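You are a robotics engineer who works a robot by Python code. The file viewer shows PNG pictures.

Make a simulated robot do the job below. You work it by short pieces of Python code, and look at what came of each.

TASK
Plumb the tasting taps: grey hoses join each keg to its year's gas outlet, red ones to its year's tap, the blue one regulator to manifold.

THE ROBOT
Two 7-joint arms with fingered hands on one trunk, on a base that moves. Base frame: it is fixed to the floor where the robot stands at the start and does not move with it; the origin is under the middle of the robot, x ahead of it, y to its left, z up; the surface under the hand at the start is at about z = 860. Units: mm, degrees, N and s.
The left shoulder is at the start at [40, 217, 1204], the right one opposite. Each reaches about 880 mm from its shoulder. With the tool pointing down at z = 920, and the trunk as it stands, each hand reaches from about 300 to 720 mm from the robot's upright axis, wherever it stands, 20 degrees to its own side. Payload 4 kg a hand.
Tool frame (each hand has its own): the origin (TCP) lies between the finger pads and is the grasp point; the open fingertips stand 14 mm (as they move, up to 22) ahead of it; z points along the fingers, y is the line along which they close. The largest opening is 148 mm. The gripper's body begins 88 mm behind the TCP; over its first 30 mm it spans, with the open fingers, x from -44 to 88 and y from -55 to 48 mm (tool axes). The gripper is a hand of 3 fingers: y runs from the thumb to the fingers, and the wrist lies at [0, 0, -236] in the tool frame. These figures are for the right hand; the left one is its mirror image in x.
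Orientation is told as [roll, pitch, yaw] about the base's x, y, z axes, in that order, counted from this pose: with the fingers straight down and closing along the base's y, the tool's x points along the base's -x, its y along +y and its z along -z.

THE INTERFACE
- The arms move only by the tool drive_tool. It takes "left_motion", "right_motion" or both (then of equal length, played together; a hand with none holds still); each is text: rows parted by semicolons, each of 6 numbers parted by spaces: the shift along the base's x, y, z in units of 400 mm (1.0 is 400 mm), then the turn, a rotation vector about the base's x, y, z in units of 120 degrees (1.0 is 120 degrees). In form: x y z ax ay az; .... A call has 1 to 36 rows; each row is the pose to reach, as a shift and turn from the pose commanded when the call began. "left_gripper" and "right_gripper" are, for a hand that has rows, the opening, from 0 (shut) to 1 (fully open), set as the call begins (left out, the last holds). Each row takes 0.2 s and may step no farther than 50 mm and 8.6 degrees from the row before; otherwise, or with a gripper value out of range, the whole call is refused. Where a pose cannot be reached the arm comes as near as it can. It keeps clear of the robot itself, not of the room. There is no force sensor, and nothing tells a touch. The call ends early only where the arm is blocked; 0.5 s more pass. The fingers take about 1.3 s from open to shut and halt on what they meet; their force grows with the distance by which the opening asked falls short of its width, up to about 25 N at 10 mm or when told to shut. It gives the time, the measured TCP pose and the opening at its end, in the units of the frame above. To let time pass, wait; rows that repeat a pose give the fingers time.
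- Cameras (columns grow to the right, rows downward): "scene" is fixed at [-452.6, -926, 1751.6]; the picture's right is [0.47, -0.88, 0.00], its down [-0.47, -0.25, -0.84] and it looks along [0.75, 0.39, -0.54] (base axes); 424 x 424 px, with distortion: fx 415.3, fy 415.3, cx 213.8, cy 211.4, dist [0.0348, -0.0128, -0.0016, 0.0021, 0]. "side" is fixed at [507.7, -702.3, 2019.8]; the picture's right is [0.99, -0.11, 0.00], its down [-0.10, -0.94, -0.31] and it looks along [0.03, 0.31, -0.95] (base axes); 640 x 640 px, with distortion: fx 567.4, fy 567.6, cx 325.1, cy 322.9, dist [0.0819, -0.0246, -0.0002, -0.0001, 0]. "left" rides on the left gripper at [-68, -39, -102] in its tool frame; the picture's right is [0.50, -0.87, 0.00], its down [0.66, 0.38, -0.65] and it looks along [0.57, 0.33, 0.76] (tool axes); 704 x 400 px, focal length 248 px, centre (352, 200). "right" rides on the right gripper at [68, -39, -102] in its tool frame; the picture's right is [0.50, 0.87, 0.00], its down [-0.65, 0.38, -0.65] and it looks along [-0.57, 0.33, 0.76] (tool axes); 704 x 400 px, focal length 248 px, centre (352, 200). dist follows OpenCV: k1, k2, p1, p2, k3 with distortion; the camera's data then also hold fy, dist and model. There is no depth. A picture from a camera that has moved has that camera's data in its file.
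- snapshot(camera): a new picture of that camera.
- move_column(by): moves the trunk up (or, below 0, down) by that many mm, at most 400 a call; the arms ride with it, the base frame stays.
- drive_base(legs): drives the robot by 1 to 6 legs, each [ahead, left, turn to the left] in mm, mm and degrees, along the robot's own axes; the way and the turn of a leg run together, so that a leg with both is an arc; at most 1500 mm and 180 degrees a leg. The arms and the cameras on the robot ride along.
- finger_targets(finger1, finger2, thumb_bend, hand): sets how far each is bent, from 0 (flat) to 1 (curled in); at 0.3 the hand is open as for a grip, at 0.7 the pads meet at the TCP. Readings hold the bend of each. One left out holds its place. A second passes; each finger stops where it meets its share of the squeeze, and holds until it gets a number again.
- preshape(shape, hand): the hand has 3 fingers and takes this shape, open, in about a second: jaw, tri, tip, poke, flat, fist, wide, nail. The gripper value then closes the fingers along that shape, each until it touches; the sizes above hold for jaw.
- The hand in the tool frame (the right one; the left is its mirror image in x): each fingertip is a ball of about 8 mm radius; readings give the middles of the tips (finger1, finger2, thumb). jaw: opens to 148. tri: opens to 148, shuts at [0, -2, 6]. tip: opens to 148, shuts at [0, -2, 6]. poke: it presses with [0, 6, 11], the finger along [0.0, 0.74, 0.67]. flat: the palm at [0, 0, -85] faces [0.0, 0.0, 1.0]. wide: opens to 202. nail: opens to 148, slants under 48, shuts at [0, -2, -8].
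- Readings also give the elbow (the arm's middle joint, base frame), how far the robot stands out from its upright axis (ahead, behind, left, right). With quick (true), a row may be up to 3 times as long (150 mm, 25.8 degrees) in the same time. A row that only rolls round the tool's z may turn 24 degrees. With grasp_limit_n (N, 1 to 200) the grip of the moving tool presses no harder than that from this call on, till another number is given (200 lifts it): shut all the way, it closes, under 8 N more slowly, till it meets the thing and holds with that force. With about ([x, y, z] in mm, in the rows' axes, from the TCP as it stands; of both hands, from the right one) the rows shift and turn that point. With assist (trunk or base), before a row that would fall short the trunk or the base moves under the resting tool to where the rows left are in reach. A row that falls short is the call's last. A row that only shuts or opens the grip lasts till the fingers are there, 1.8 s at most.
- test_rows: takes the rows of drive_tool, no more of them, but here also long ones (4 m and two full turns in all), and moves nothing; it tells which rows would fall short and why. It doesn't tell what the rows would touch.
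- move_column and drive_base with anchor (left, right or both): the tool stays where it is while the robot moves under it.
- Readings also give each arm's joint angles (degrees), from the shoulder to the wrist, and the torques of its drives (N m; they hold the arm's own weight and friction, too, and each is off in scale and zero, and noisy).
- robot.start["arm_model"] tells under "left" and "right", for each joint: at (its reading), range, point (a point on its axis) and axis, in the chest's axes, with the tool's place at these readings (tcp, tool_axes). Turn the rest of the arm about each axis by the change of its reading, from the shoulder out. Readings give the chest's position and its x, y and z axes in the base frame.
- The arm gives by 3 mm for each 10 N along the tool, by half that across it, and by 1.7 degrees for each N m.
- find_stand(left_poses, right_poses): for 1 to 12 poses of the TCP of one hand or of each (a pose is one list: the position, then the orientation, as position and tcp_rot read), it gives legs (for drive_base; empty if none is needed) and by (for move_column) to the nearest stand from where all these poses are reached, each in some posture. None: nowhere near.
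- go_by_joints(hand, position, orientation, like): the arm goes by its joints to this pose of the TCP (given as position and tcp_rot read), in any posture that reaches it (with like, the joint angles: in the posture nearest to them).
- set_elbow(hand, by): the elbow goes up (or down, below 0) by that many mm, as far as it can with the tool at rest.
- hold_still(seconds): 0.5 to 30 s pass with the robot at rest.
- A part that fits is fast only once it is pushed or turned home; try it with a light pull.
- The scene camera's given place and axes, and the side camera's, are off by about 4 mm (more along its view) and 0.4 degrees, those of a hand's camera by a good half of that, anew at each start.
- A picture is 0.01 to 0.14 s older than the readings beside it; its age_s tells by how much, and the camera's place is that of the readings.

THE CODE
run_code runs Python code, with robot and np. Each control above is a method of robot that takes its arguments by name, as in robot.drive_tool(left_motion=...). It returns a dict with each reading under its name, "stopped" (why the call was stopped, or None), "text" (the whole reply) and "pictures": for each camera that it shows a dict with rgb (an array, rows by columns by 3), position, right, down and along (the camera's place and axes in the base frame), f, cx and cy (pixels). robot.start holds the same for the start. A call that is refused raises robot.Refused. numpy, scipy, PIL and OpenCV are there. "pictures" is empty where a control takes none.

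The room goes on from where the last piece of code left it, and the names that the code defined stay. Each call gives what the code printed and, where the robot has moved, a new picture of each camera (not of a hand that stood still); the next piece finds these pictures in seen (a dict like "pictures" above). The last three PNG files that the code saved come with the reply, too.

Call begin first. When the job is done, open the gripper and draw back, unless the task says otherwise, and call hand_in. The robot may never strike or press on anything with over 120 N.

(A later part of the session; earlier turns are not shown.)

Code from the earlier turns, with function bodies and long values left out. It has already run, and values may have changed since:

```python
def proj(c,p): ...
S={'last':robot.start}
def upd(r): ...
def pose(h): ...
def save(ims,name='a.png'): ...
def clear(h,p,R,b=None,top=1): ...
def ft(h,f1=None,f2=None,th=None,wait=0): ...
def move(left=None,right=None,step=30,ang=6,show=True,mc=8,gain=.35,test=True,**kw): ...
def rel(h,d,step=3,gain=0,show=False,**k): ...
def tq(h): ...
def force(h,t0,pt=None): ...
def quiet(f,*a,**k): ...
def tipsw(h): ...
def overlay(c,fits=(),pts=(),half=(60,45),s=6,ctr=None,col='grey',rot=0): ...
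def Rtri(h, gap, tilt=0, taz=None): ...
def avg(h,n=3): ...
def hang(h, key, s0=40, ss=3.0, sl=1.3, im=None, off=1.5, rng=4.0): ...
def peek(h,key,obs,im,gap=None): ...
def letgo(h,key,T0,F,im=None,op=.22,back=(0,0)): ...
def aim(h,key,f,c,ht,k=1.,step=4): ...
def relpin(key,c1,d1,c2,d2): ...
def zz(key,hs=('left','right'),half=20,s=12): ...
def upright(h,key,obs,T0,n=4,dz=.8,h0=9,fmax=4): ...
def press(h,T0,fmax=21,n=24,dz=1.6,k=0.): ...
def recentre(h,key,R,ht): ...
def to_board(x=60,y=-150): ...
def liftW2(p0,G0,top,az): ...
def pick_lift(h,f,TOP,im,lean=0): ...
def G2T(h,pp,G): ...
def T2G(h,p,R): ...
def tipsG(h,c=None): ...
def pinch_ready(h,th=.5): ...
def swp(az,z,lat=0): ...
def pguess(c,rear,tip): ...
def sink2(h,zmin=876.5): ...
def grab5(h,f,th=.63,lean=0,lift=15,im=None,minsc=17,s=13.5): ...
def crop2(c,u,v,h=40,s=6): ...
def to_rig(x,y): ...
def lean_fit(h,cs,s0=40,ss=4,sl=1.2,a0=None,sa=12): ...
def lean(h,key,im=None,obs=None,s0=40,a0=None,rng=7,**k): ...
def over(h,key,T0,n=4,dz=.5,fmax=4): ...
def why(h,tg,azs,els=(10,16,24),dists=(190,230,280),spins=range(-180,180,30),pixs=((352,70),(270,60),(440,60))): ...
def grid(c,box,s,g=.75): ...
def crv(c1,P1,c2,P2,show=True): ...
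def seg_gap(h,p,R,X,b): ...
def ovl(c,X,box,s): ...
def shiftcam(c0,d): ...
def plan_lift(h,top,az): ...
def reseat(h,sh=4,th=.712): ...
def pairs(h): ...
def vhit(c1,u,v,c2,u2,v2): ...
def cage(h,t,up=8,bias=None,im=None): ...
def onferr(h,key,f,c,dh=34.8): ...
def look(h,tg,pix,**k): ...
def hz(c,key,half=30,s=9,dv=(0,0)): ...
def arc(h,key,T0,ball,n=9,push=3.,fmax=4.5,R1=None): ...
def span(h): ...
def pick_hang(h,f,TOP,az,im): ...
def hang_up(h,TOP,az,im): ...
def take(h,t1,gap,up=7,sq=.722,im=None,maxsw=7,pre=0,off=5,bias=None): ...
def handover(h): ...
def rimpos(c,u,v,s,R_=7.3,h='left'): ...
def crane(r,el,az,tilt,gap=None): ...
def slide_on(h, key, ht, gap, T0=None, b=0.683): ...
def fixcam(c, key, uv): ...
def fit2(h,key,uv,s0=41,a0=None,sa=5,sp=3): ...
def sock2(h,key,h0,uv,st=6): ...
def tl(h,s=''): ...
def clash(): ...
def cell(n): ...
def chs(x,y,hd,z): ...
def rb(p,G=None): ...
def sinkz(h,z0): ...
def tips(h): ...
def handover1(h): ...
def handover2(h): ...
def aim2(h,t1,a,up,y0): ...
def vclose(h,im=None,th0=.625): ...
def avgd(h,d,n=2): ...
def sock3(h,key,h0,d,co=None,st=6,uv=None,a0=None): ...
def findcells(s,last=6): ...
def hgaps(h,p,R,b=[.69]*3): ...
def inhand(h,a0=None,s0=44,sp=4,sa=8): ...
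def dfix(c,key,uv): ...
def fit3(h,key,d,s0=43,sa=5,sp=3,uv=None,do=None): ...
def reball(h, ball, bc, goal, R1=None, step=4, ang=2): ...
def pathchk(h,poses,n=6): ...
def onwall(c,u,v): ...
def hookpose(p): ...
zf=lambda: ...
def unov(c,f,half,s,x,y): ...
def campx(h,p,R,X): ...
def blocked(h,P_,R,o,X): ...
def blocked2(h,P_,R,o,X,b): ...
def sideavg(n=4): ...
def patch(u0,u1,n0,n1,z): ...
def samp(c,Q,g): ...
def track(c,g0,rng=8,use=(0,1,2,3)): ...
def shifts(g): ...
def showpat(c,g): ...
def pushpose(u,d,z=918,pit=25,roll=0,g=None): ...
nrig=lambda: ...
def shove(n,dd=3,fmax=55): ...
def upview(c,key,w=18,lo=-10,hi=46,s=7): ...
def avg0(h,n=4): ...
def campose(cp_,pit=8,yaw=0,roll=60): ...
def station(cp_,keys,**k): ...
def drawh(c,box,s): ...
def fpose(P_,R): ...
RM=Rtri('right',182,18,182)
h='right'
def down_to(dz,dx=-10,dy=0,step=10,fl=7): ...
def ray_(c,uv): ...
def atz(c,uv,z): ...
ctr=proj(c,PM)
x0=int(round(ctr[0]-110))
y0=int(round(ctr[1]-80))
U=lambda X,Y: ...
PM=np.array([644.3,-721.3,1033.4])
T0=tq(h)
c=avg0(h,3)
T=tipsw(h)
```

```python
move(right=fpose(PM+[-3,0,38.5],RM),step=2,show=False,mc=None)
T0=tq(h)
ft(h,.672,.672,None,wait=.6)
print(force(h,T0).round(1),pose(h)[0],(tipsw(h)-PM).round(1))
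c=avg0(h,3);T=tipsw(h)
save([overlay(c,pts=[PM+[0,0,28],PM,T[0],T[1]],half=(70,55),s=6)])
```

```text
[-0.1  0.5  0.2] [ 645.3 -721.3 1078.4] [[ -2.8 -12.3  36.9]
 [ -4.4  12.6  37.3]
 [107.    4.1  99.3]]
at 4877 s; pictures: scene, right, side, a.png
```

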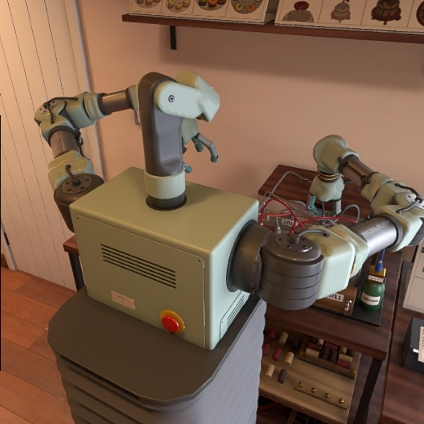

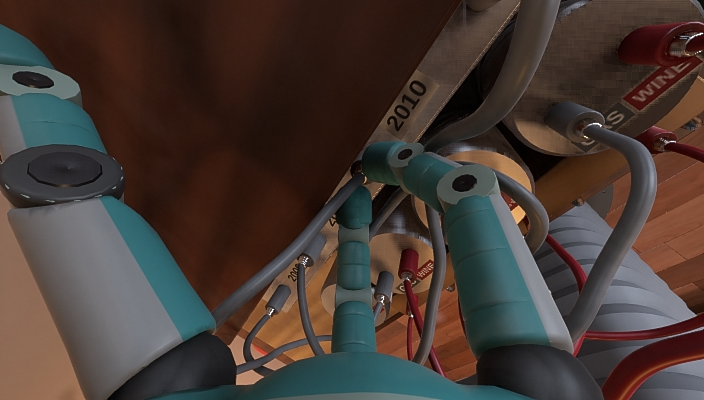

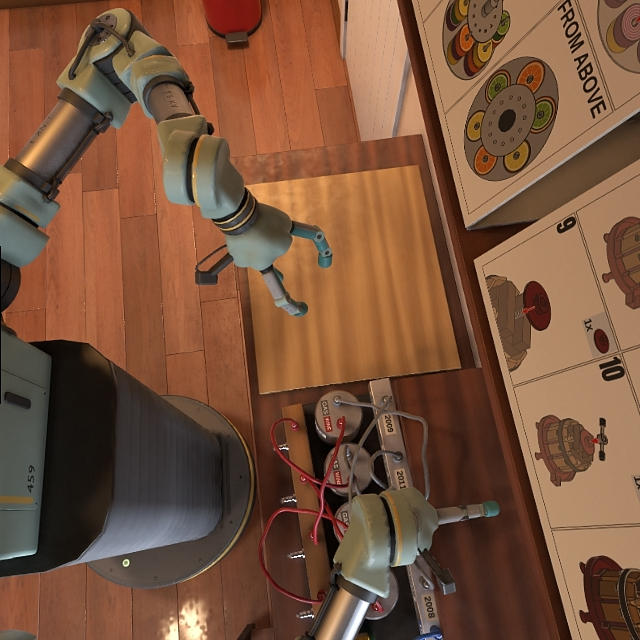

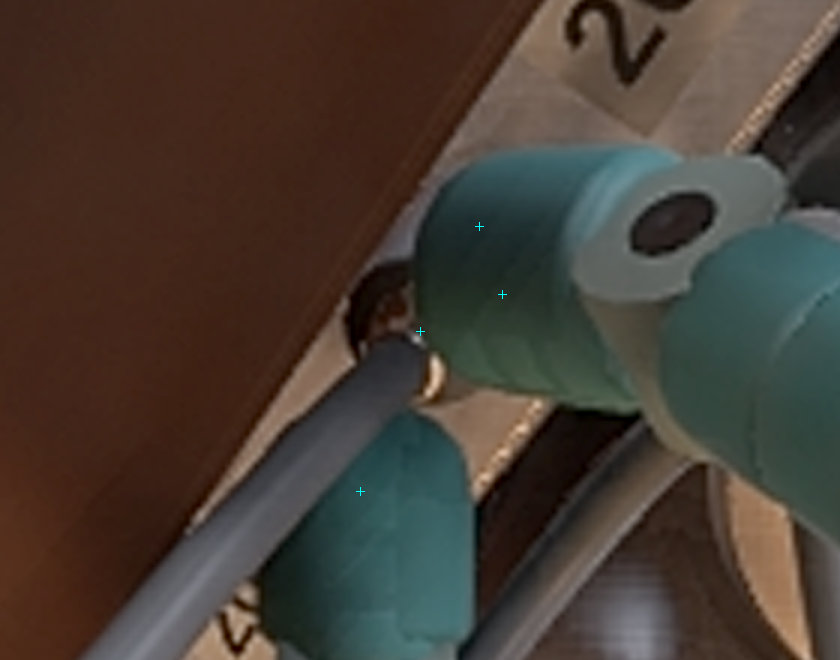

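```python
ft(h,.678,.678,None,wait=.6)
T0=tq(h);log=[]
for i in range(24):
    quiet(rel,h,[0,0,-1.0]);F=force(h,T0);T=tipsw(h)-PM
    log.append((F.round(1).tolist(),T[:2].mean(0).round(1).tolist(),round(T[1,1]-T[0,1],1)))
    print(i,log[-1])
    if F[2]>24 or np.hypot(*F[:2])>10 or T[:2,2].mean()<28: break
c=avg0(h,3);T=tipsw(h)
save([overlay(c,pts=[PM+[0,0,26],PM,T[0],T[1]],half=(70,55),s=6)])
```

```text
0 ([-1.2, -0.5, 1.2], [-3.5, 0.5, 37.0], np.float64(25.0))
1 ([0.1, -0.3, 0.2], [-5.2, 0.6, 36.6], np.float64(25.0))
2 ([-0.3, -0.4, 1.3], [-4.4, 0.1, 35.3], np.float64(25.0))
3 ([0.7, 0.2, 0.1], [-4.8, 0.2, 34.5], np.float64(23.2))
4 ([-0.8, 0.3, 3.0], [-3.9, 0.2, 35.1], np.float64(22.7))
5 ([-0.3, -0.1, 3.3], [-5.1, 0.2, 34.5], np.float64(24.5))
6 ([-1.8, 0.3, 4.8], [-4.7, -1.5, 32.9], np.float64(24.5))
7 ([-3.6, -0.5, 2.9], [-6.4, -0.4, 31.0], np.float64(25.3))
8 ([1.9, 0.8, 3.8], [-0.8, 0.4, 34.2], np.float64(23.8))
9 ([-1.7, 0.4, 0.6], [-9.4, -2.8, 25.5], np.float64(29.8))
at 4886 s; pictures: scene, right, side, a.png
```

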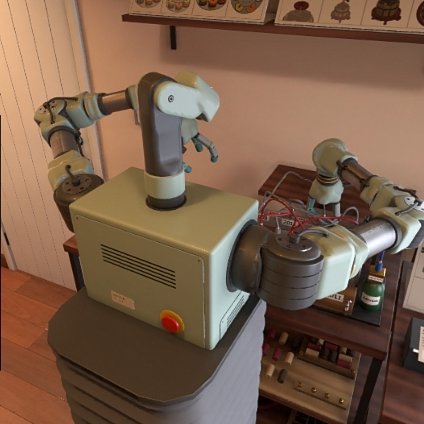

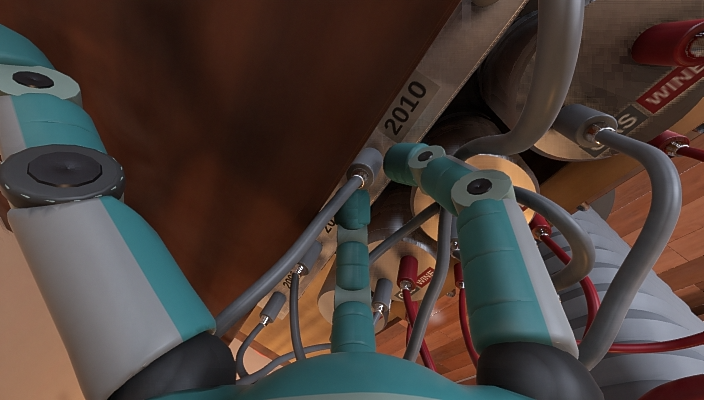

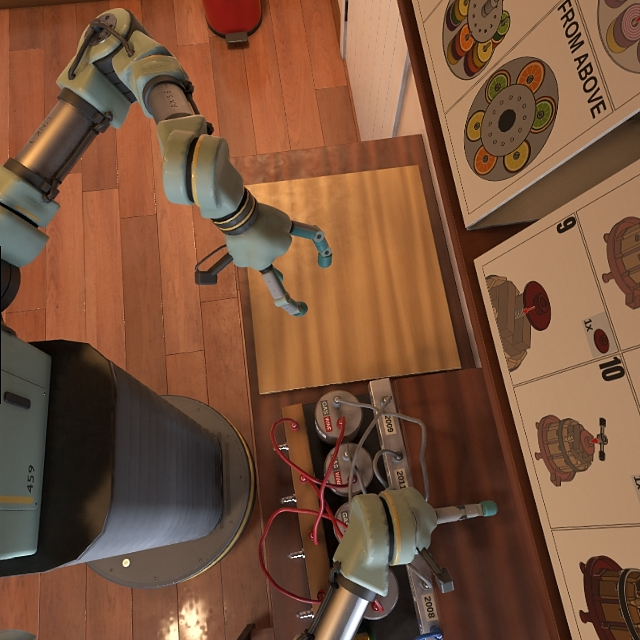

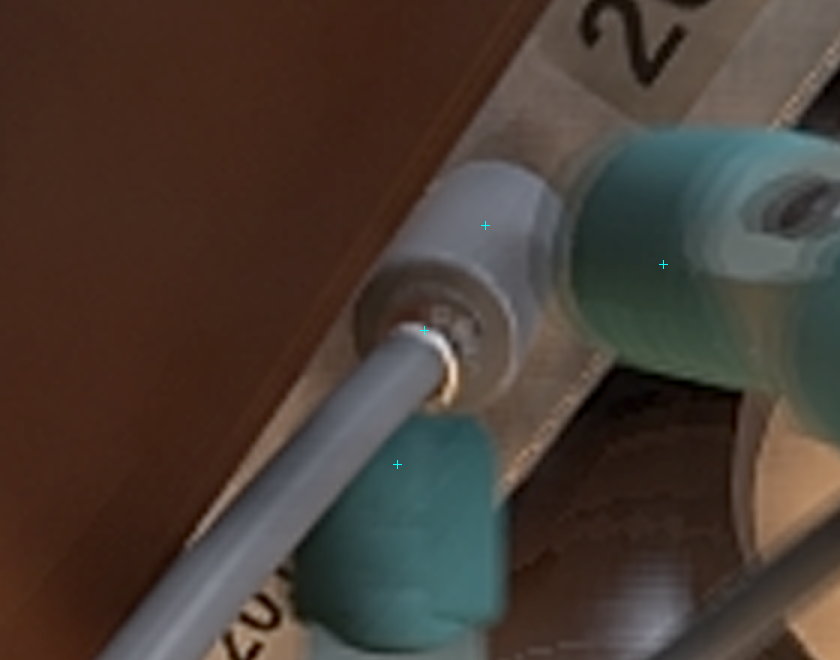

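```python
ft(h,.64,.64,None,wait=.6)
print((tipsw(h)-PM).round(1),{k:v for k,v in S['last'].items() if 'bend' in k})
import linecache,re
ks=[k for k in linecache.cache if 'cell' in k or 'code' in k or k.startswith('<')]
print(len(ks),ks[-5:])
```

```text
[[ -4.1 -17.3  26.9]
 [ -5.7  16.3  26.5]
 [107.9   3.8  89.8]] {'left_bend': [0.5, 0.5, 0.51], 'right_bend': [0.64, 0.64, 0.15]}
713 ['code708', 'code709', 'code710', 'code711', 'code712']
at 4891 s; pictures: scene, right, side
```

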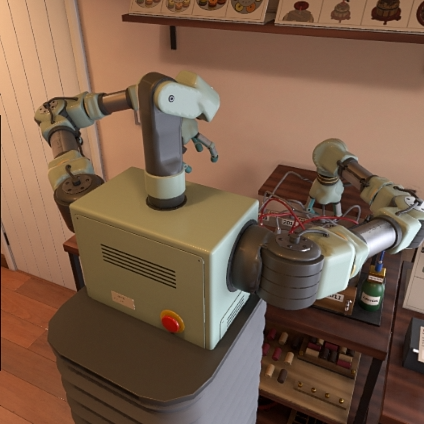

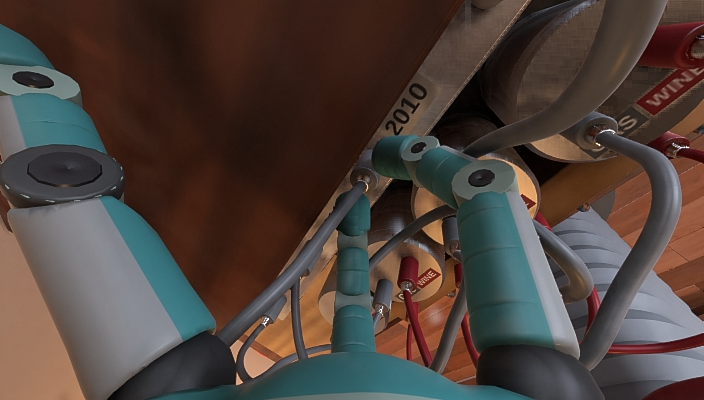

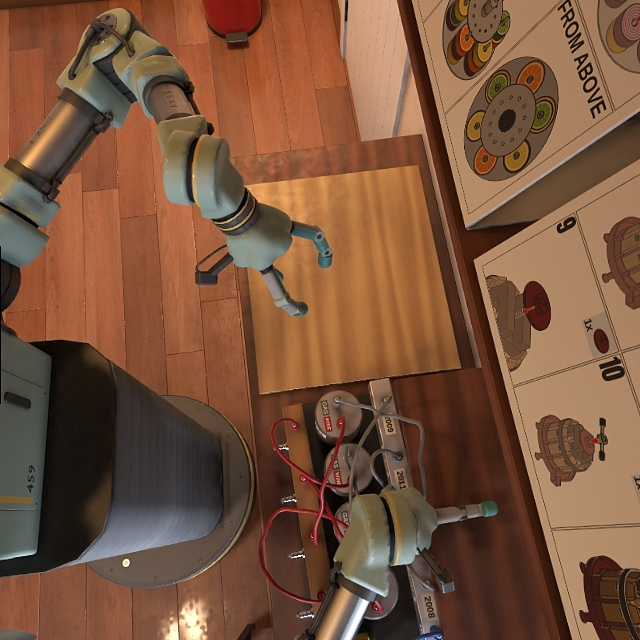

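```python
idx=[int(k[4:]) for k in linecache.cache if re.fullmatch(r'code\d+',k) and 'press(' in ''.join(linecache.cache[k][2])]
print(idx)
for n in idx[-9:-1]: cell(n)
```

```text
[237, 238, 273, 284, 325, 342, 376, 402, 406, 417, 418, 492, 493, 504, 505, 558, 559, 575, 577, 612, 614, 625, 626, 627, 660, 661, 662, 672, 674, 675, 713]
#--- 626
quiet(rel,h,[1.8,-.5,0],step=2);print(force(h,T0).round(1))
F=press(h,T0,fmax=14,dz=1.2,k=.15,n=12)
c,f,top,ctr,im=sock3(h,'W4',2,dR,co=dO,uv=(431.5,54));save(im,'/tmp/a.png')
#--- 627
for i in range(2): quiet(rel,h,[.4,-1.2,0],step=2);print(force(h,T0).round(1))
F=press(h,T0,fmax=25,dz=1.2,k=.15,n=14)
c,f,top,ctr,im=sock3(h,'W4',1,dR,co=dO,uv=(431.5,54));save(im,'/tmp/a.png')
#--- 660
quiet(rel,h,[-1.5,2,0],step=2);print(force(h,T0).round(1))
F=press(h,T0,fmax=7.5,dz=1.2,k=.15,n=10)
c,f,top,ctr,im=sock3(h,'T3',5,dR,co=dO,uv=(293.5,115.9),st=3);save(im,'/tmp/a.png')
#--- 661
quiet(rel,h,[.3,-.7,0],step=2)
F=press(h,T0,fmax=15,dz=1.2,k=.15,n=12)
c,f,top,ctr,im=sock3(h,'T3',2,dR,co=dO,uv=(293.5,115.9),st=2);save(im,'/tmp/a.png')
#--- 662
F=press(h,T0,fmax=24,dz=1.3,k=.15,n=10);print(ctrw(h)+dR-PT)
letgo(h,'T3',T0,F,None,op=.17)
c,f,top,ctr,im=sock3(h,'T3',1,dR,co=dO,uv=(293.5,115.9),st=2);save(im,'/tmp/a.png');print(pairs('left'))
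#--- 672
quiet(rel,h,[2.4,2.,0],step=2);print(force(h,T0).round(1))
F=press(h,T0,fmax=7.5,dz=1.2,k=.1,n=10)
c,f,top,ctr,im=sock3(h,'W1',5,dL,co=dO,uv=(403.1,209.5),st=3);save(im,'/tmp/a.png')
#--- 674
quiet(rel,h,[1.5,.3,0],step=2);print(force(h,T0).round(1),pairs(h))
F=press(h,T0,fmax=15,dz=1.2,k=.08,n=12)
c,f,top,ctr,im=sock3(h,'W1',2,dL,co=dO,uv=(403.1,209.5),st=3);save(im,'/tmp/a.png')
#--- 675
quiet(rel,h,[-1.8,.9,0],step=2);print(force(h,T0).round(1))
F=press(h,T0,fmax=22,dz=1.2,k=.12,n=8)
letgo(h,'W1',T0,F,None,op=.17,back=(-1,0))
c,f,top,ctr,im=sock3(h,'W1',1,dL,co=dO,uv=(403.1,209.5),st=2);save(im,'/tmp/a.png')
at 4891 s; pictures: none, as the robot has not moved
```

```python
L=[(int(k[4:]),[l.strip()[:170] for l in linecache.cache[k][2] if 'grasp_limit' in l]) for k in linecache.cache if re.fullmatch(r'code\d+',k)]
L=[x for x in L if x[1]]
for x in L[-9:]: print(x)
print(S['last']['text'][:1800])
for tl in (18,24,30):
  R_=Rtri('right',182,tl,182)
  for dx in (-1,0,1.5):
    print(tl,dx,[clear(h,*fpose(PM+[dx-2,0,dz],R_),[.668,.668,0],top=3)[1:] for dz in (37,33)])
```

```text
(121, ['grip(h,0.,n=2,grasp_limit_n=6);fing(h);print(tipsw(h).round(1));im.append(overlay(snapc(h),[f],half=(60,45),s=4))'])
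(123, ['upd(robot.drive_tool(right_motion=ZERO,right_gripper=.5,grasp_limit_n=200));pinch_ready(h)'])
(715, ["L=[(int(k[4:]),[l.strip()[:170] for l in linecache.cache[k][2] if 'grasp_limit' in l]) for k in linecache.cache if re.fullmatch(r'code\\d+',k)]"])
t: 4891.3
left_position: [501.7, -376.0, 1239.7]
left_tcp_rot: [30.1, -0.2, -120.6]
left_finger_gap: 73.0
left_shape: jaw
left_bend: [0.5, 0.5, 0.51]
left_fingertips: [[-38.6, 21.7, 6.3], [39.4, 22.6, 5.8], [-0.5, -45.3, 5.4]]
left_joint angles: [102.2, 56.4, -76.9, 124.8, 119.5, -98.2, 70.5]
left_joint torques: [11.45, -1.33, 5.37, -1.37, -0.21, -0.01, 0.0]
left_elbow: [286.0, -68.3, 1367.0]
right_position: [646.1, -721.5, 1069.0]
right_tcp_rot: [-18.0, -0.4, 92.2]
right_finger_gap: 115.7
right_shape: fingers
right_bend: [0.64, 0.64, 0.15]
right_fingertips: [[16.9, 8.9, 6.1], [-16.7, 9.4, 6.6], [-0.3, -117.7, -18.7]]
right_joint angles: [79.9, 28.0, -75.8, 86.6, 99.6, -106.2, -93.1]
right_joint torques: [18.97, -0.31, 6.42, 1.16, -0.06, 0.07, -0.03]
right_elbow: [388.8, -937.1, 1256.9]
trunk travel left (down, up): [-481.0, 24.0]
robot x, y, heading: [22.5, -568.9, -0.4]
stands out: [743.0, 276.0, 574.0, 436.0]
chest position: [24.9, -573.0, 1311.6]
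chest axes: [[0.9999, -0.0094, -0.0046], [0.0094, 1.0, -0.0006], [0.0046, 0.0005, 1.0]]
18 -1 [[(3.8, 'shelf', 'f1_2'), (28.7, 'man', 'f1_2')], [(6.4, 'shelf', 'f1_2'), (24.7, 'man', 'f1_2')]]
18 0 [[(2.9, 'shelf', 'f1_2'), (28.7, 'man', 'f1_2')], [(5.7, 'shelf', 'f1_2'), (24.7, 'man', 'f1_2')]]
18 1.5 [[(1.8, 'shelf', 'f1_2'), (28.7, 'man', 'f1_2')], [(4.6, 'shelf', 'f1_2'), (24.7, 'man', 'f1_2')]]
24 -1 [[(3.8, 'shelf', 'f1_2'), (28.7, 'man', 'f1_2')], [(6.4, 'shelf', 'f1_2'), (24.7, 'man', 'f1_2')]]
24 0 [[(3.0, 'shelf', 'f1_2'), (28.7, 'man', 'f1_2')], [(5.8, 'shelf', 'f1_2'), (24.7, 'man', 'f1_2')]]
24 1.5 [[(1.8, 'shelf', 'f1_2'), (28.7, 'man', 'f1_2')], [(4.8, 'shelf', 'f1_2'), (24.7, 'man', 'f1_2')]]
30 -1 [[(3.8, 'shelf', 'f1_2'), (28.6, 'man', 'f1_2')], [(6.5, 'shelf', 'f1_2'), (24.6, 'man', 'f1_2')]]
30 0 [[(3.0, 'shelf', 'f1_2'), (28.6, 'man', 'f1_2')], [(5.8, 'shelf', 'f1_2'), (24.6, 'man', 'f1_2')]]
30 1.5 [[(1.9, 'shelf', 'f1_2'), (28.6, 'man', 'f1_2')], [(4.9, 'shelf', 'f1_2'), (24.6, 'man', 'f1_2')]]
at 4891 s; pictures: none, as the robot has not moved
```

```python
def plugtop(c,uv,z=28): return atz(c,uv,PM[2]+z)
move(right=fpose(PM+[-3,0,37.5],RM),step=3,show=False,mc=None)
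c=avg0(h,3);T=tipsw(h);im=[overlay(c,pts=[PM+[0,0,28],PM,T[0],T[1]],half=(60,50),s=5)]
T0=tq(h)
move(right=fpose(PM+[1.0,0,36.5],RM),step=2,show=False,mc=None);print(force(h,T0).round(1),(tipsw(h)-PM).round(1)[:2])
ft(h,.665,.665,None,wait=.5);print(force(h,T0).round(1),(tipsw(h)-PM).round(1)[:2])
c=avg0(h,3);T=tipsw(h);im.append(overlay(c,pts=[PM+[0,0,28],PM,T[0],T[1]],half=(60,50),s=5))
save(im)
```

```text
[-2.1 -0.9  1.2] [[  0.1 -17.   36.1]
 [ -1.2  16.6  35.4]]
[-1.1 -0.3  0.4] [[  1.8 -12.9  36.2]
 [  0.   13.6  36. ]]
at 4895 s; pictures: scene, right, side, a.png
```

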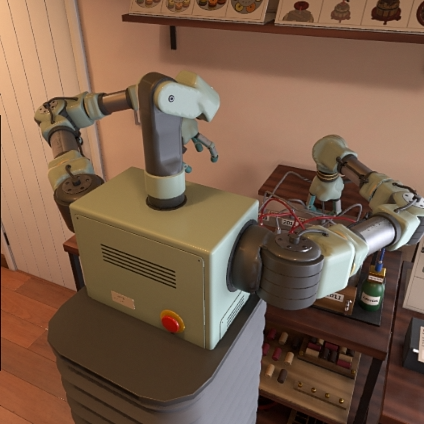

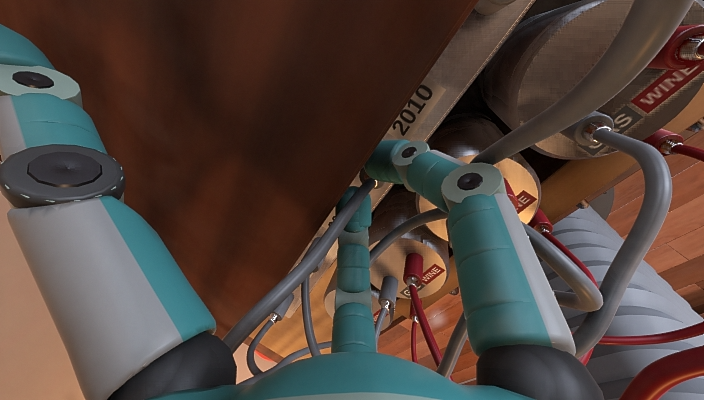

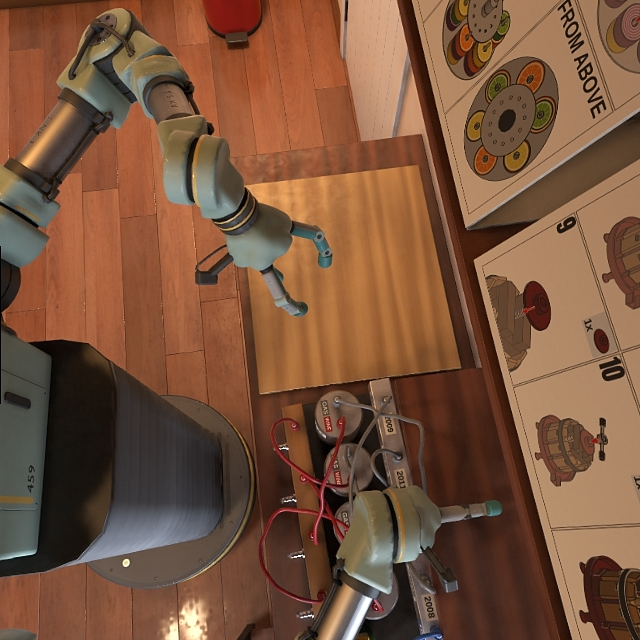

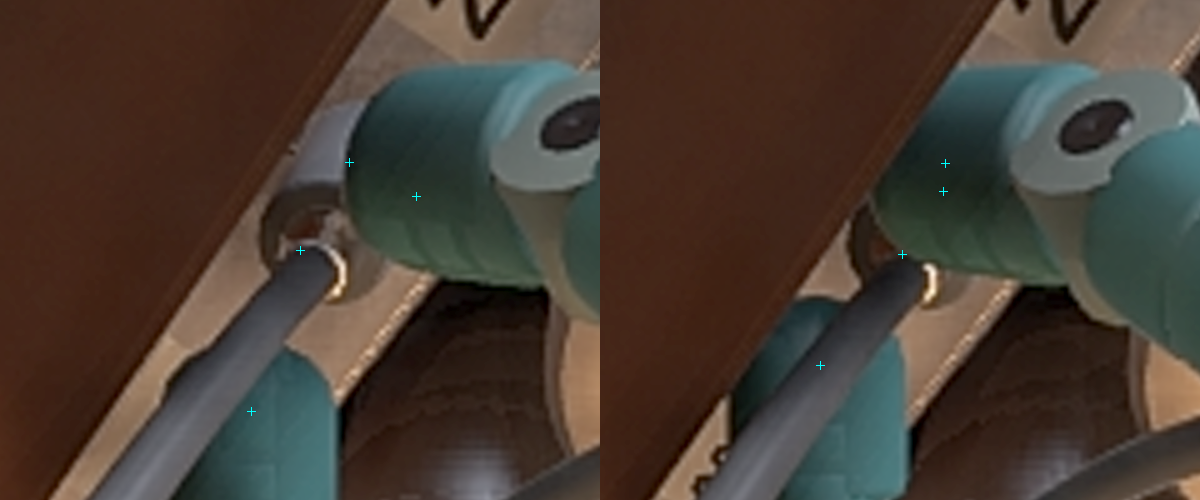

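```python
quiet(rel,h,[-1.6,0,0],step=2);T0=tq(h)
ft(h,.70,.70,None,wait=.5)
for i in range(3):
    upd(robot.hold_still(seconds=.5));print(force(h,T0).round(1),(tipsw(h)-PM).round(1)[:2].tolist(),S['last']['right_bend'])
c=avg0(h,3);T=tipsw(h);save(overlay(c,pts=[PM+[0,0,28],PM,T[0],T[1]],half=(70,55),s=6))
```

```text
[-0.5 -0.7  0.9] [[2.1, -10.9, 36.9], [1.3, 11.3, 35.5]] [0.67, 0.67, 0.15]
[-0.3 -0.5  1. ] [[2.0, -11.0, 36.8], [1.2, 11.2, 35.4]] [0.67, 0.67, 0.15]
[-0.4 -0.5  1.1] [[2.0, -11.0, 36.8], [1.2, 11.2, 35.4]] [0.67, 0.67, 0.15]
at 4898 s; pictures: scene, side, a.png
```

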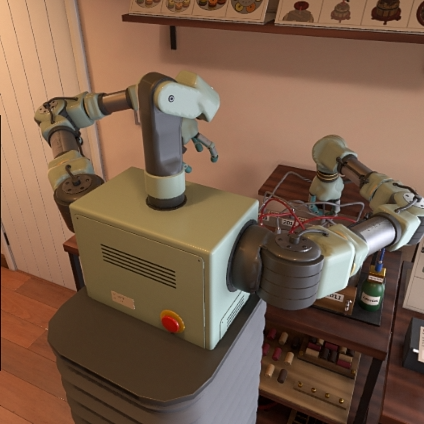

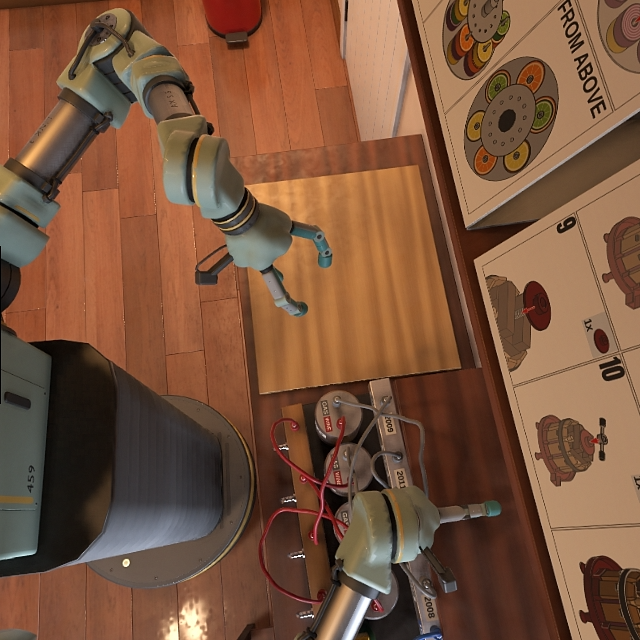

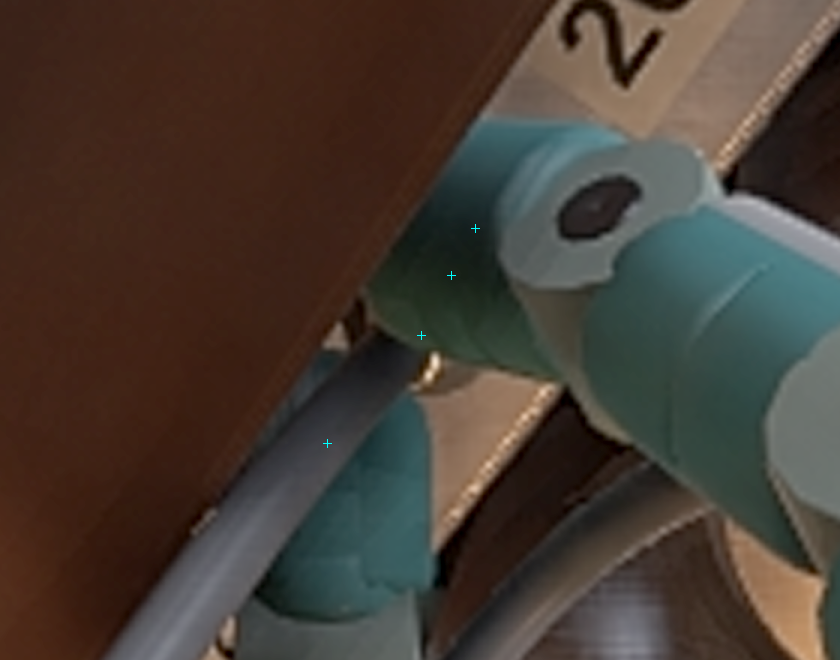

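```python
quiet(rel,h,[-.8,0,0],step=2)
def press2(n,fmax,dz=1.,k=.1):
    F=force(h,T0)
    for i in range(n):
        d=np.r_[np.clip(F[:2]*k,-.4,.4),-dz];quiet(rel,h,d);F=force(h,T0);T=tipsw(h)-PM;gp=np.linalg.norm(T[1]-T[0])
        print(i,F.round(1).tolist(),T[:2].mean(0).round(1).tolist(),round(gp,1),pose(h)[0].round(1).tolist())
        if F[2]>fmax or np.hypot(*F[:2])>10 or T[:2,2].mean()<29 or gp>27: break
    return F
F=press2(12,12)
c=avg0(h,3);T=tipsw(h);save(overlay(c,pts=[PM+[0,0,28],PM,T[0],T[1]],half=(70,55),s=6))
```

```text
0 [-0.2, -0.6, 2.1] [1.0, 0.1, 36.1] 22.2 [646.8, -721.5, 1078.0]
1 [-0.4, -0.7, 3.8] [0.8, 0.0, 36.0] 22.2 [646.6, -721.6, 1077.9]
2 [-1.7, -1.4, 6.7] [1.1, 0.0, 35.9] 22.2 [646.8, -721.6, 1077.8]
3 [-0.3, -0.5, 6.8] [1.8, 0.2, 35.7] 20.9 [647.2, -720.8, 1077.1]
4 [-1.2, -0.2, 7.9] [1.3, 0.7, 35.6] 22.1 [647.1, -720.9, 1077.0]
5 [-0.0, -0.4, 8.3] [1.3, -0.3, 33.6] 21.8 [646.4, -722.0, 1075.4]
6 [-1.5, -1.1, 10.3] [1.7, -0.0, 33.3] 21.8 [646.8, -721.7, 1075.1]
7 [-0.6, -0.8, 9.9] [1.6, 0.1, 33.3] 21.8 [646.7, -721.6, 1075.1]
8 [-0.7, -0.0, 10.2] [0.4, 1.0, 31.2] 22.1 [645.5, -720.5, 1072.5]
9 [-0.4, 0.2, 12.4] [1.4, -1.0, 31.5] 20.1 [647.4, -721.4, 1073.4]
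at 4904 s; pictures: scene, right, side, a.png
```

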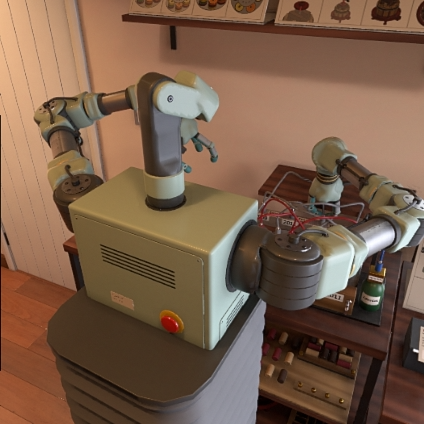

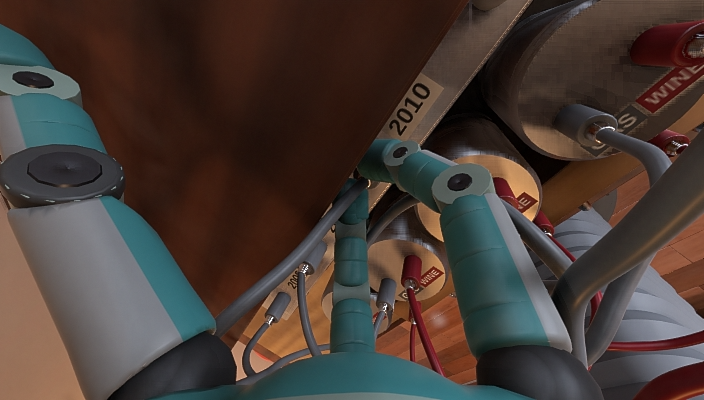

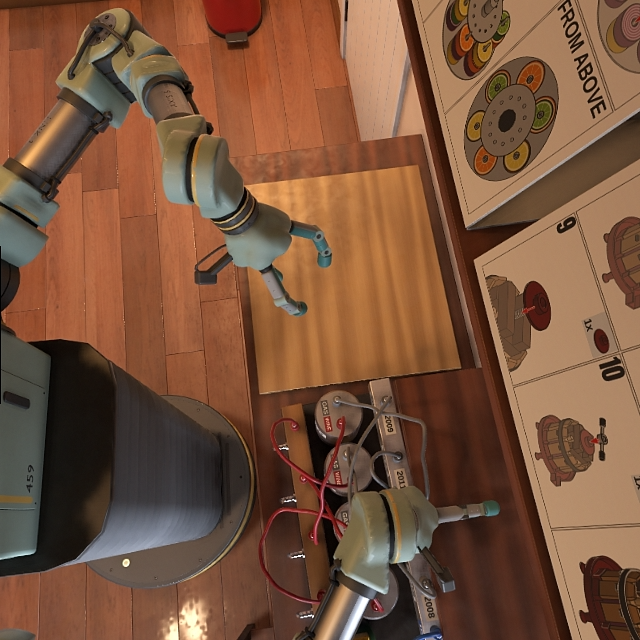

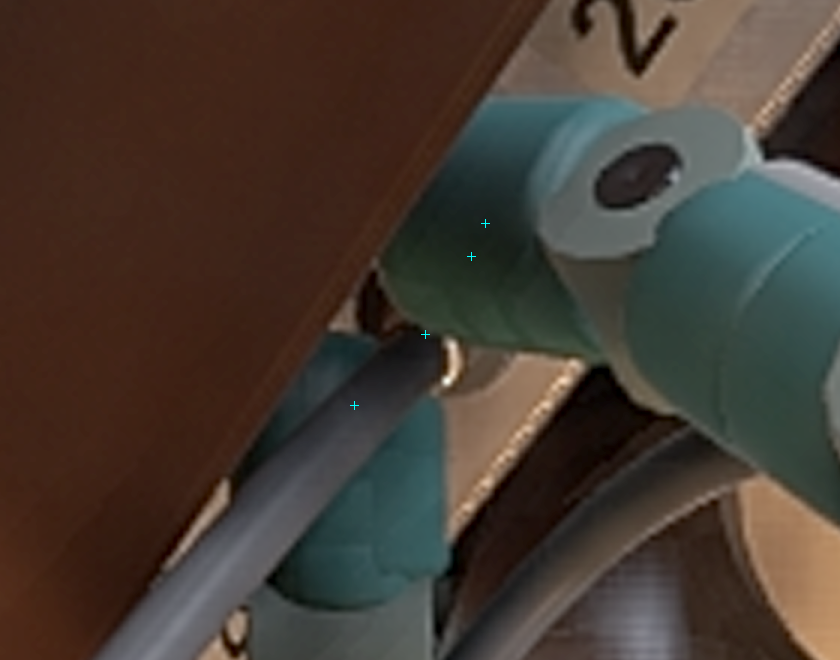

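```python
F=press2(12,23)
c=avg0(h,3);T=tipsw(h);save(overlay(c,pts=[PM+[0,0,26],PM,T[0],T[1]],half=(70,55),s=6))
```

```text
0 [-1.0, -0.3, 13.6] [1.5, -0.9, 31.4] 20.1 [647.5, -721.3, 1073.3]
1 [0.3, 0.4, 14.3] [1.4, -0.8, 31.2] 20.1 [647.4, -721.2, 1073.1]
2 [-1.6, 0.1, 16.7] [1.0, 0.7, 32.7] 20.6 [647.3, -719.9, 1073.2]
3 [-2.6, -0.6, 20.2] [1.2, 0.7, 32.5] 19.7 [645.4, -720.6, 1073.8]
4 [-3.4, -0.8, 20.4] [1.5, 1.1, 32.4] 19.7 [645.7, -720.2, 1073.7]
5 [-3.5, -0.8, 22.0] [1.4, 1.1, 32.3] 19.7 [645.6, -720.2, 1073.6]
6 [-2.0, -0.1, 23.8] [0.2, 0.6, 31.9] 19.7 [644.4, -720.7, 1073.2]
at 4907 s; pictures: scene, side, a.png
```

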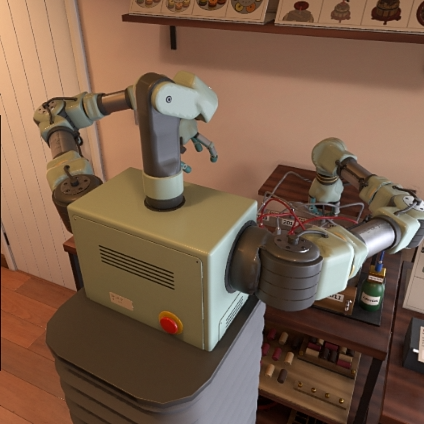

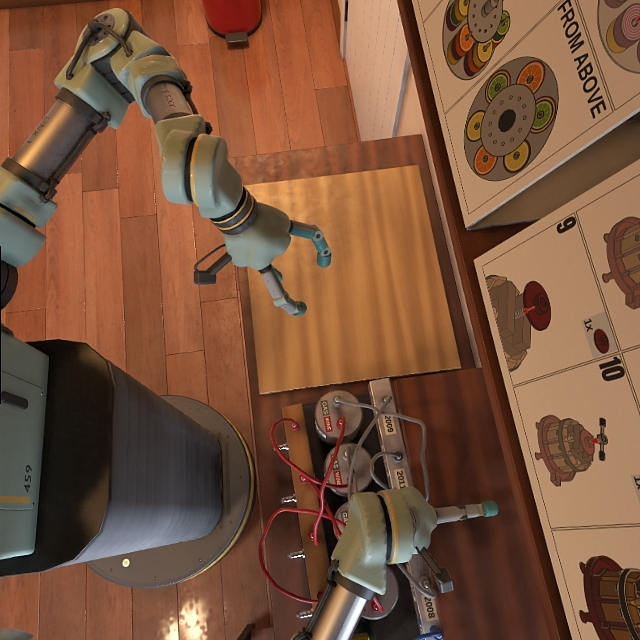

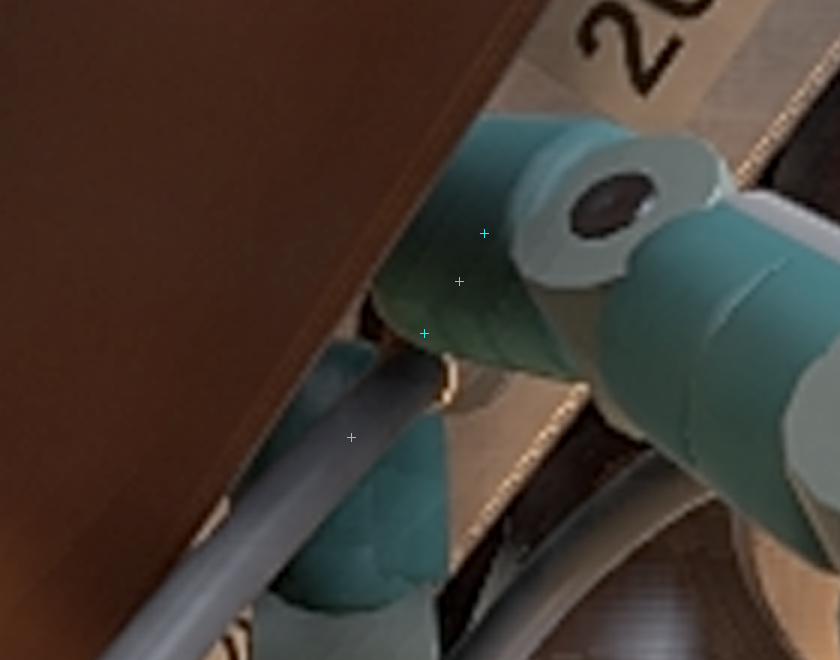

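```python
F=press2(3,27)
quiet(rel,h,[0,0,F[2]*.35],step=2)
for i in range(16):
    quiet(rel,h,[0,0,1.2]);F=force(h,T0);T=tipsw(h)-PM
    print('up',i,F.round(1).tolist(),T[:2].mean(0).round(1).tolist(),round(np.linalg.norm(T[1]-T[0]),1))
    if F[2]<-3 or T[:2,2].mean()>36.5: break
c=avg0(h,3);T=tipsw(h);save(overlay(c,pts=[PM+[0,0,26],PM,T[0],T[1]],half=(70,55),s=6))
```

```text
0 [-4.3, -0.9, 26.3] [0.9, 0.9, 32.8] 20.3 [644.5, -720.6, 1073.1]
1 [-3.6, -0.8, 26.5] [0.6, 0.8, 32.8] 20.2 [644.0, -720.7, 1072.8]
2 [-4.4, -1.2, 27.6] [0.7, 0.9, 32.7] 20.2 [644.1, -720.6, 1072.7]
up 0 [4.0, 0.9, 10.3] [2.1, 0.4, 32.1] 20.3
up 1 [5.8, 0.7, 8.3] [1.6, -0.2, 32.8] 20.3
up 2 [7.1, 1.6, 5.8] [1.4, -0.3, 32.9] 20.3
up 3 [5.8, 0.6, 5.3] [1.5, -0.2, 33.3] 20.3
up 4 [6.5, 0.8, 4.4] [-0.6, -1.2, 33.7] 21.4
up 5 [2.9, 1.0, 0.3] [-1.4, -1.3, 35.1] 21.0
up 6 [3.5, 0.8, -0.5] [-1.8, -0.8, 35.1] 21.0
up 7 [4.1, 1.2, 0.5] [-1.2, -0.9, 33.3] 20.0
up 8 [5.4, 0.9, -2.7] [-1.1, -0.7, 33.5] 20.0
up 9 [4.4, 0.9, -2.4] [-1.2, -0.6, 33.6] 20.0
up 10 [5.6, 1.1, -4.2] [-0.7, -0.7, 33.6] 20.2
at 4915 s; pictures: scene, right, side, a.png
```

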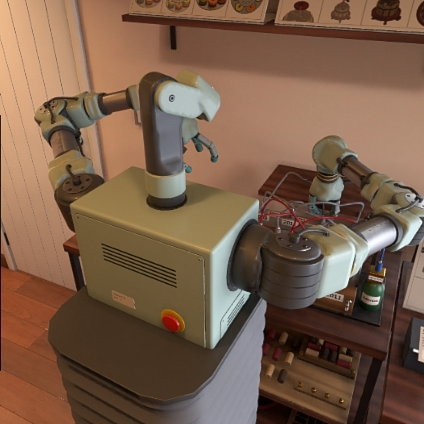

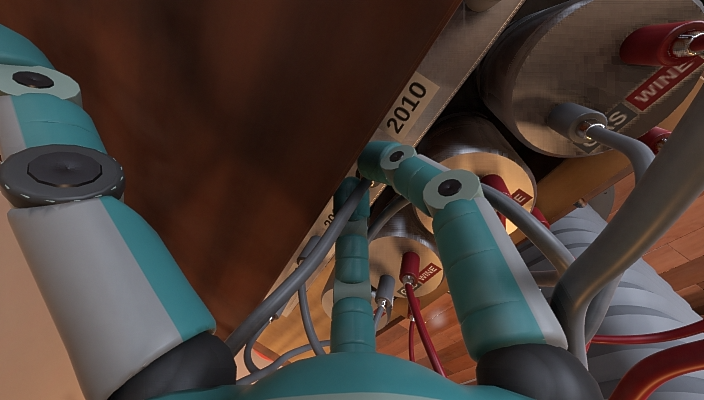

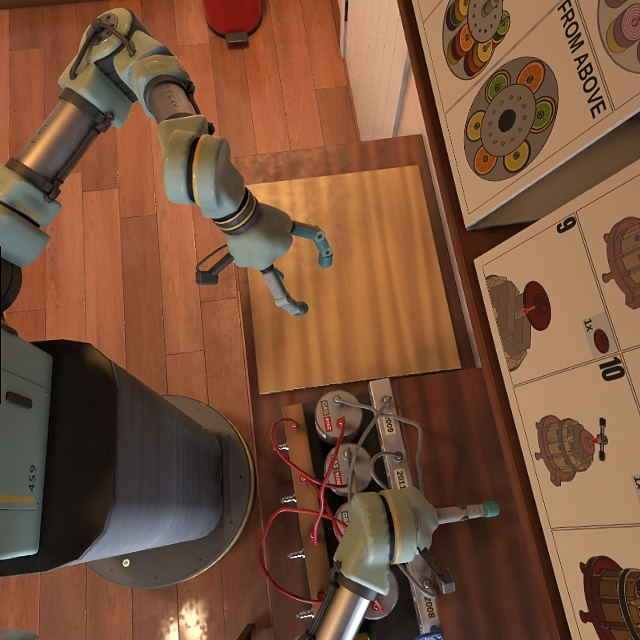

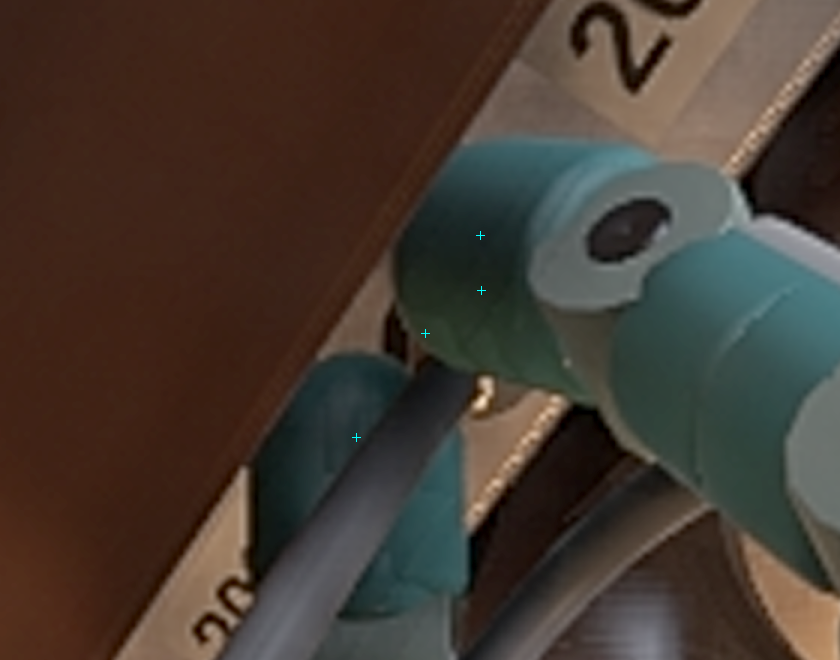

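```python
for i in range(6):
    quiet(rel,h,[1.0,.15,-1.0]);F=force(h,T0);T=tipsw(h)-PM
    print('ctr',i,F.round(1).tolist(),T[:2].mean(0).round(1).tolist(),round(np.linalg.norm(T[1]-T[0]),1))
    if F[0]<.8: break
F=press2(20,22,k=0)
c=avg0(h,3);T=tipsw(h);save(overlay(c,pts=[PM+[0,0,26],PM,T[0],T[1]],half=(70,55),s=6))
```

```text
ctr 0 [3.3, 0.7, -2.4] [-1.7, 0.1, 34.6] 19.8
ctr 1 [3.1, 1.0, -1.3] [-1.2, 0.1, 34.7] 19.8
ctr 2 [1.1, -0.1, 0.8] [0.1, -0.3, 35.2] 19.8
ctr 3 [-0.3, -0.6, 3.1] [0.4, 0.3, 34.4] 20.7
0 [-0.9, -0.0, 4.4] [0.5, 0.3, 34.3] 20.7 [648.5, -721.0, 1078.8]
1 [-1.5, -0.1, 2.4] [2.7, 0.1, 35.0] 20.1 [647.8, -721.7, 1077.2]
2 [2.9, 1.4, 1.0] [5.1, 1.7, 35.2] 14.6 [650.0, -720.0, 1073.6]
3 [2.8, 1.2, 2.5] [5.0, 1.6, 35.1] 14.6 [649.9, -720.1, 1073.5]
4 [2.6, 1.2, 4.2] [4.6, 1.3, 35.1] 11.8 [649.9, -720.0, 1073.3]
5 [4.6, 0.5, 8.6] [3.5, -0.2, 34.8] 12.9 [649.0, -722.3, 1075.8]
6 [6.4, 0.8, 11.2] [3.3, 1.0, 35.7] 13.4 [650.7, -720.3, 1076.9]
7 [0.8, -0.1, 7.4] [4.9, 0.1, 35.0] 15.3 [649.1, -721.8, 1073.4]
8 [1.8, -0.0, 10.9] [6.3, 0.8, 34.4] 14.7 [650.8, -720.6, 1073.6]
9 [5.7, 1.1, 14.2] [4.4, -0.8, 34.7] 14.8 [651.0, -721.4, 1075.0]
10 [4.3, 0.6, 15.8] [4.4, -0.6, 35.1] 14.2 [651.0, -721.5, 1075.0]
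11 [3.8, 1.1, 17.2] [4.5, -0.7, 35.1] 14.2 [651.1, -721.6, 1075.0]
12 [2.4, -0.3, 12.9] [7.7, 1.7, 33.2] 14.7 [649.3, -721.4, 1070.7]
13 [4.5, -0.2, 17.2] [8.2, 2.0, 32.3] 13.4 [651.4, -720.5, 1071.1]
14 [4.7, 1.1, 14.0] [9.3, -0.7, 33.2] 15.1 [650.9, -720.7, 1070.4]
15 [8.5, 1.1, 19.5] [8.4, -0.7, 31.5] 14.3 [652.9, -720.9, 1070.4]
16 [9.0, 1.5, 19.4] [8.1, -0.8, 31.5] 14.3 [652.6, -721.0, 1070.4]
17 [5.9, 0.2, 22.2] [7.6, -0.6, 30.9] 15.0 [652.7, -721.1, 1070.4]
at 4926 s; pictures: scene, right, side, a.png
```

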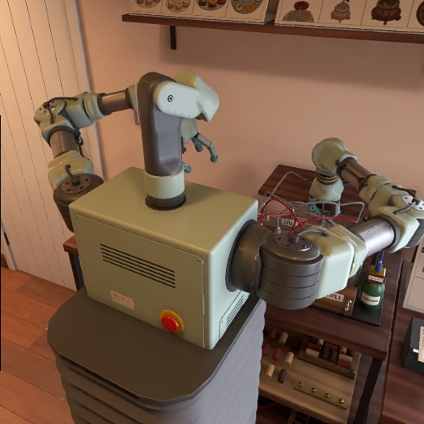

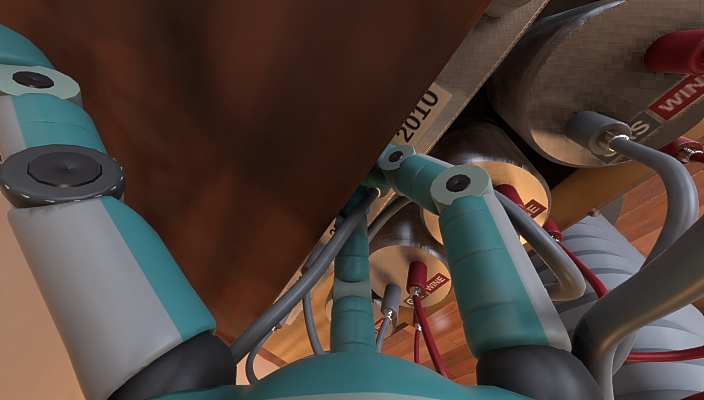

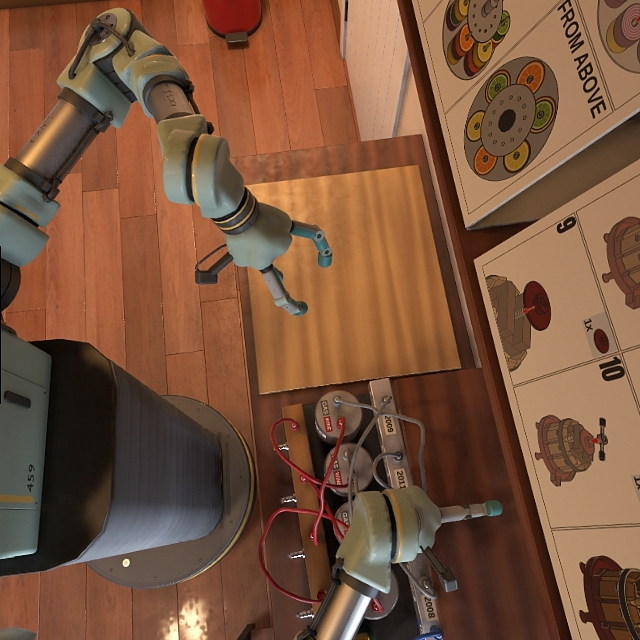

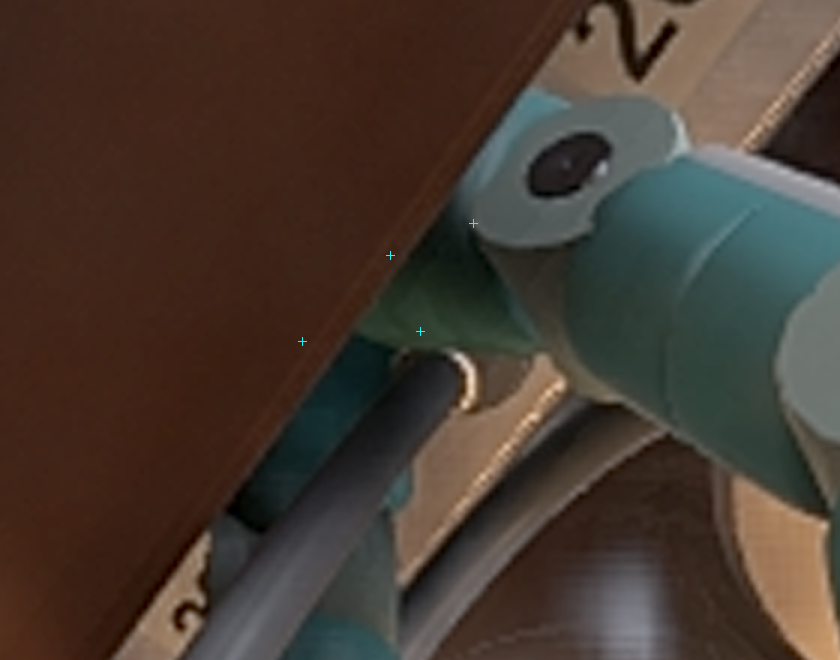

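```python
for i in range(16):
    quiet(rel,h,[0,0,1.5]);F=force(h,T0);T=tipsw(h)-PM
    print('up',i,F.round(1).tolist(),T[:2].mean(0).round(1).tolist(),round(np.linalg.norm(T[1]-T[0]),1))
    if F[2]<4 or T[:2,2].mean()>35.5: break
ft(h,.66,.66,None,wait=.5);print(force(h,T0).round(1),(tipsw(h)-PM).round(1)[:2].tolist())
ft(h,.62,.62,None,wait=.5);print(force(h,T0).round(1),(tipsw(h)-PM).round(1)[:2].tolist())
c=avg0(h,3);T=tipsw(h);save(overlay(c,pts=[PM+[0,0,26],PM,T[0],T[1]],half=(70,55),s=6))
```

```text
up 0 [9.5, 1.6, 19.5] [7.4, -0.7, 30.9] 15.0
up 1 [8.8, 1.6, 17.2] [7.5, -0.8, 31.2] 15.0
up 2 [9.7, 1.9, 14.7] [5.4, -1.4, 31.9] 14.8
up 3 [8.9, 1.6, 13.7] [6.4, -0.2, 31.7] 14.6
up 4 [8.8, 1.7, 12.2] [5.5, -0.3, 32.0] 15.0
up 5 [9.5, 1.2, 11.1] [6.0, -2.9, 33.6] 15.3
up 6 [9.4, 1.5, 8.7] [5.1, -1.6, 32.2] 16.9
up 7 [5.9, 0.2, 5.7] [2.7, -1.9, 30.1] 19.1
up 8 [4.3, 3.8, 4.6] [3.6, 1.1, 34.4] 14.6
up 9 [3.5, 1.5, 3.0] [2.7, 0.0, 34.7] 15.6
[-0.   0.8  0.4] [[-1.1, -13.7, 31.2], [-1.1, 10.9, 33.6]]
[-0.3 -0.2 -0.7] [[-3.8, -20.7, 30.5], [-4.9, 19.8, 29.9]]
at 4935 s; pictures: scene, right, side, a.png
```

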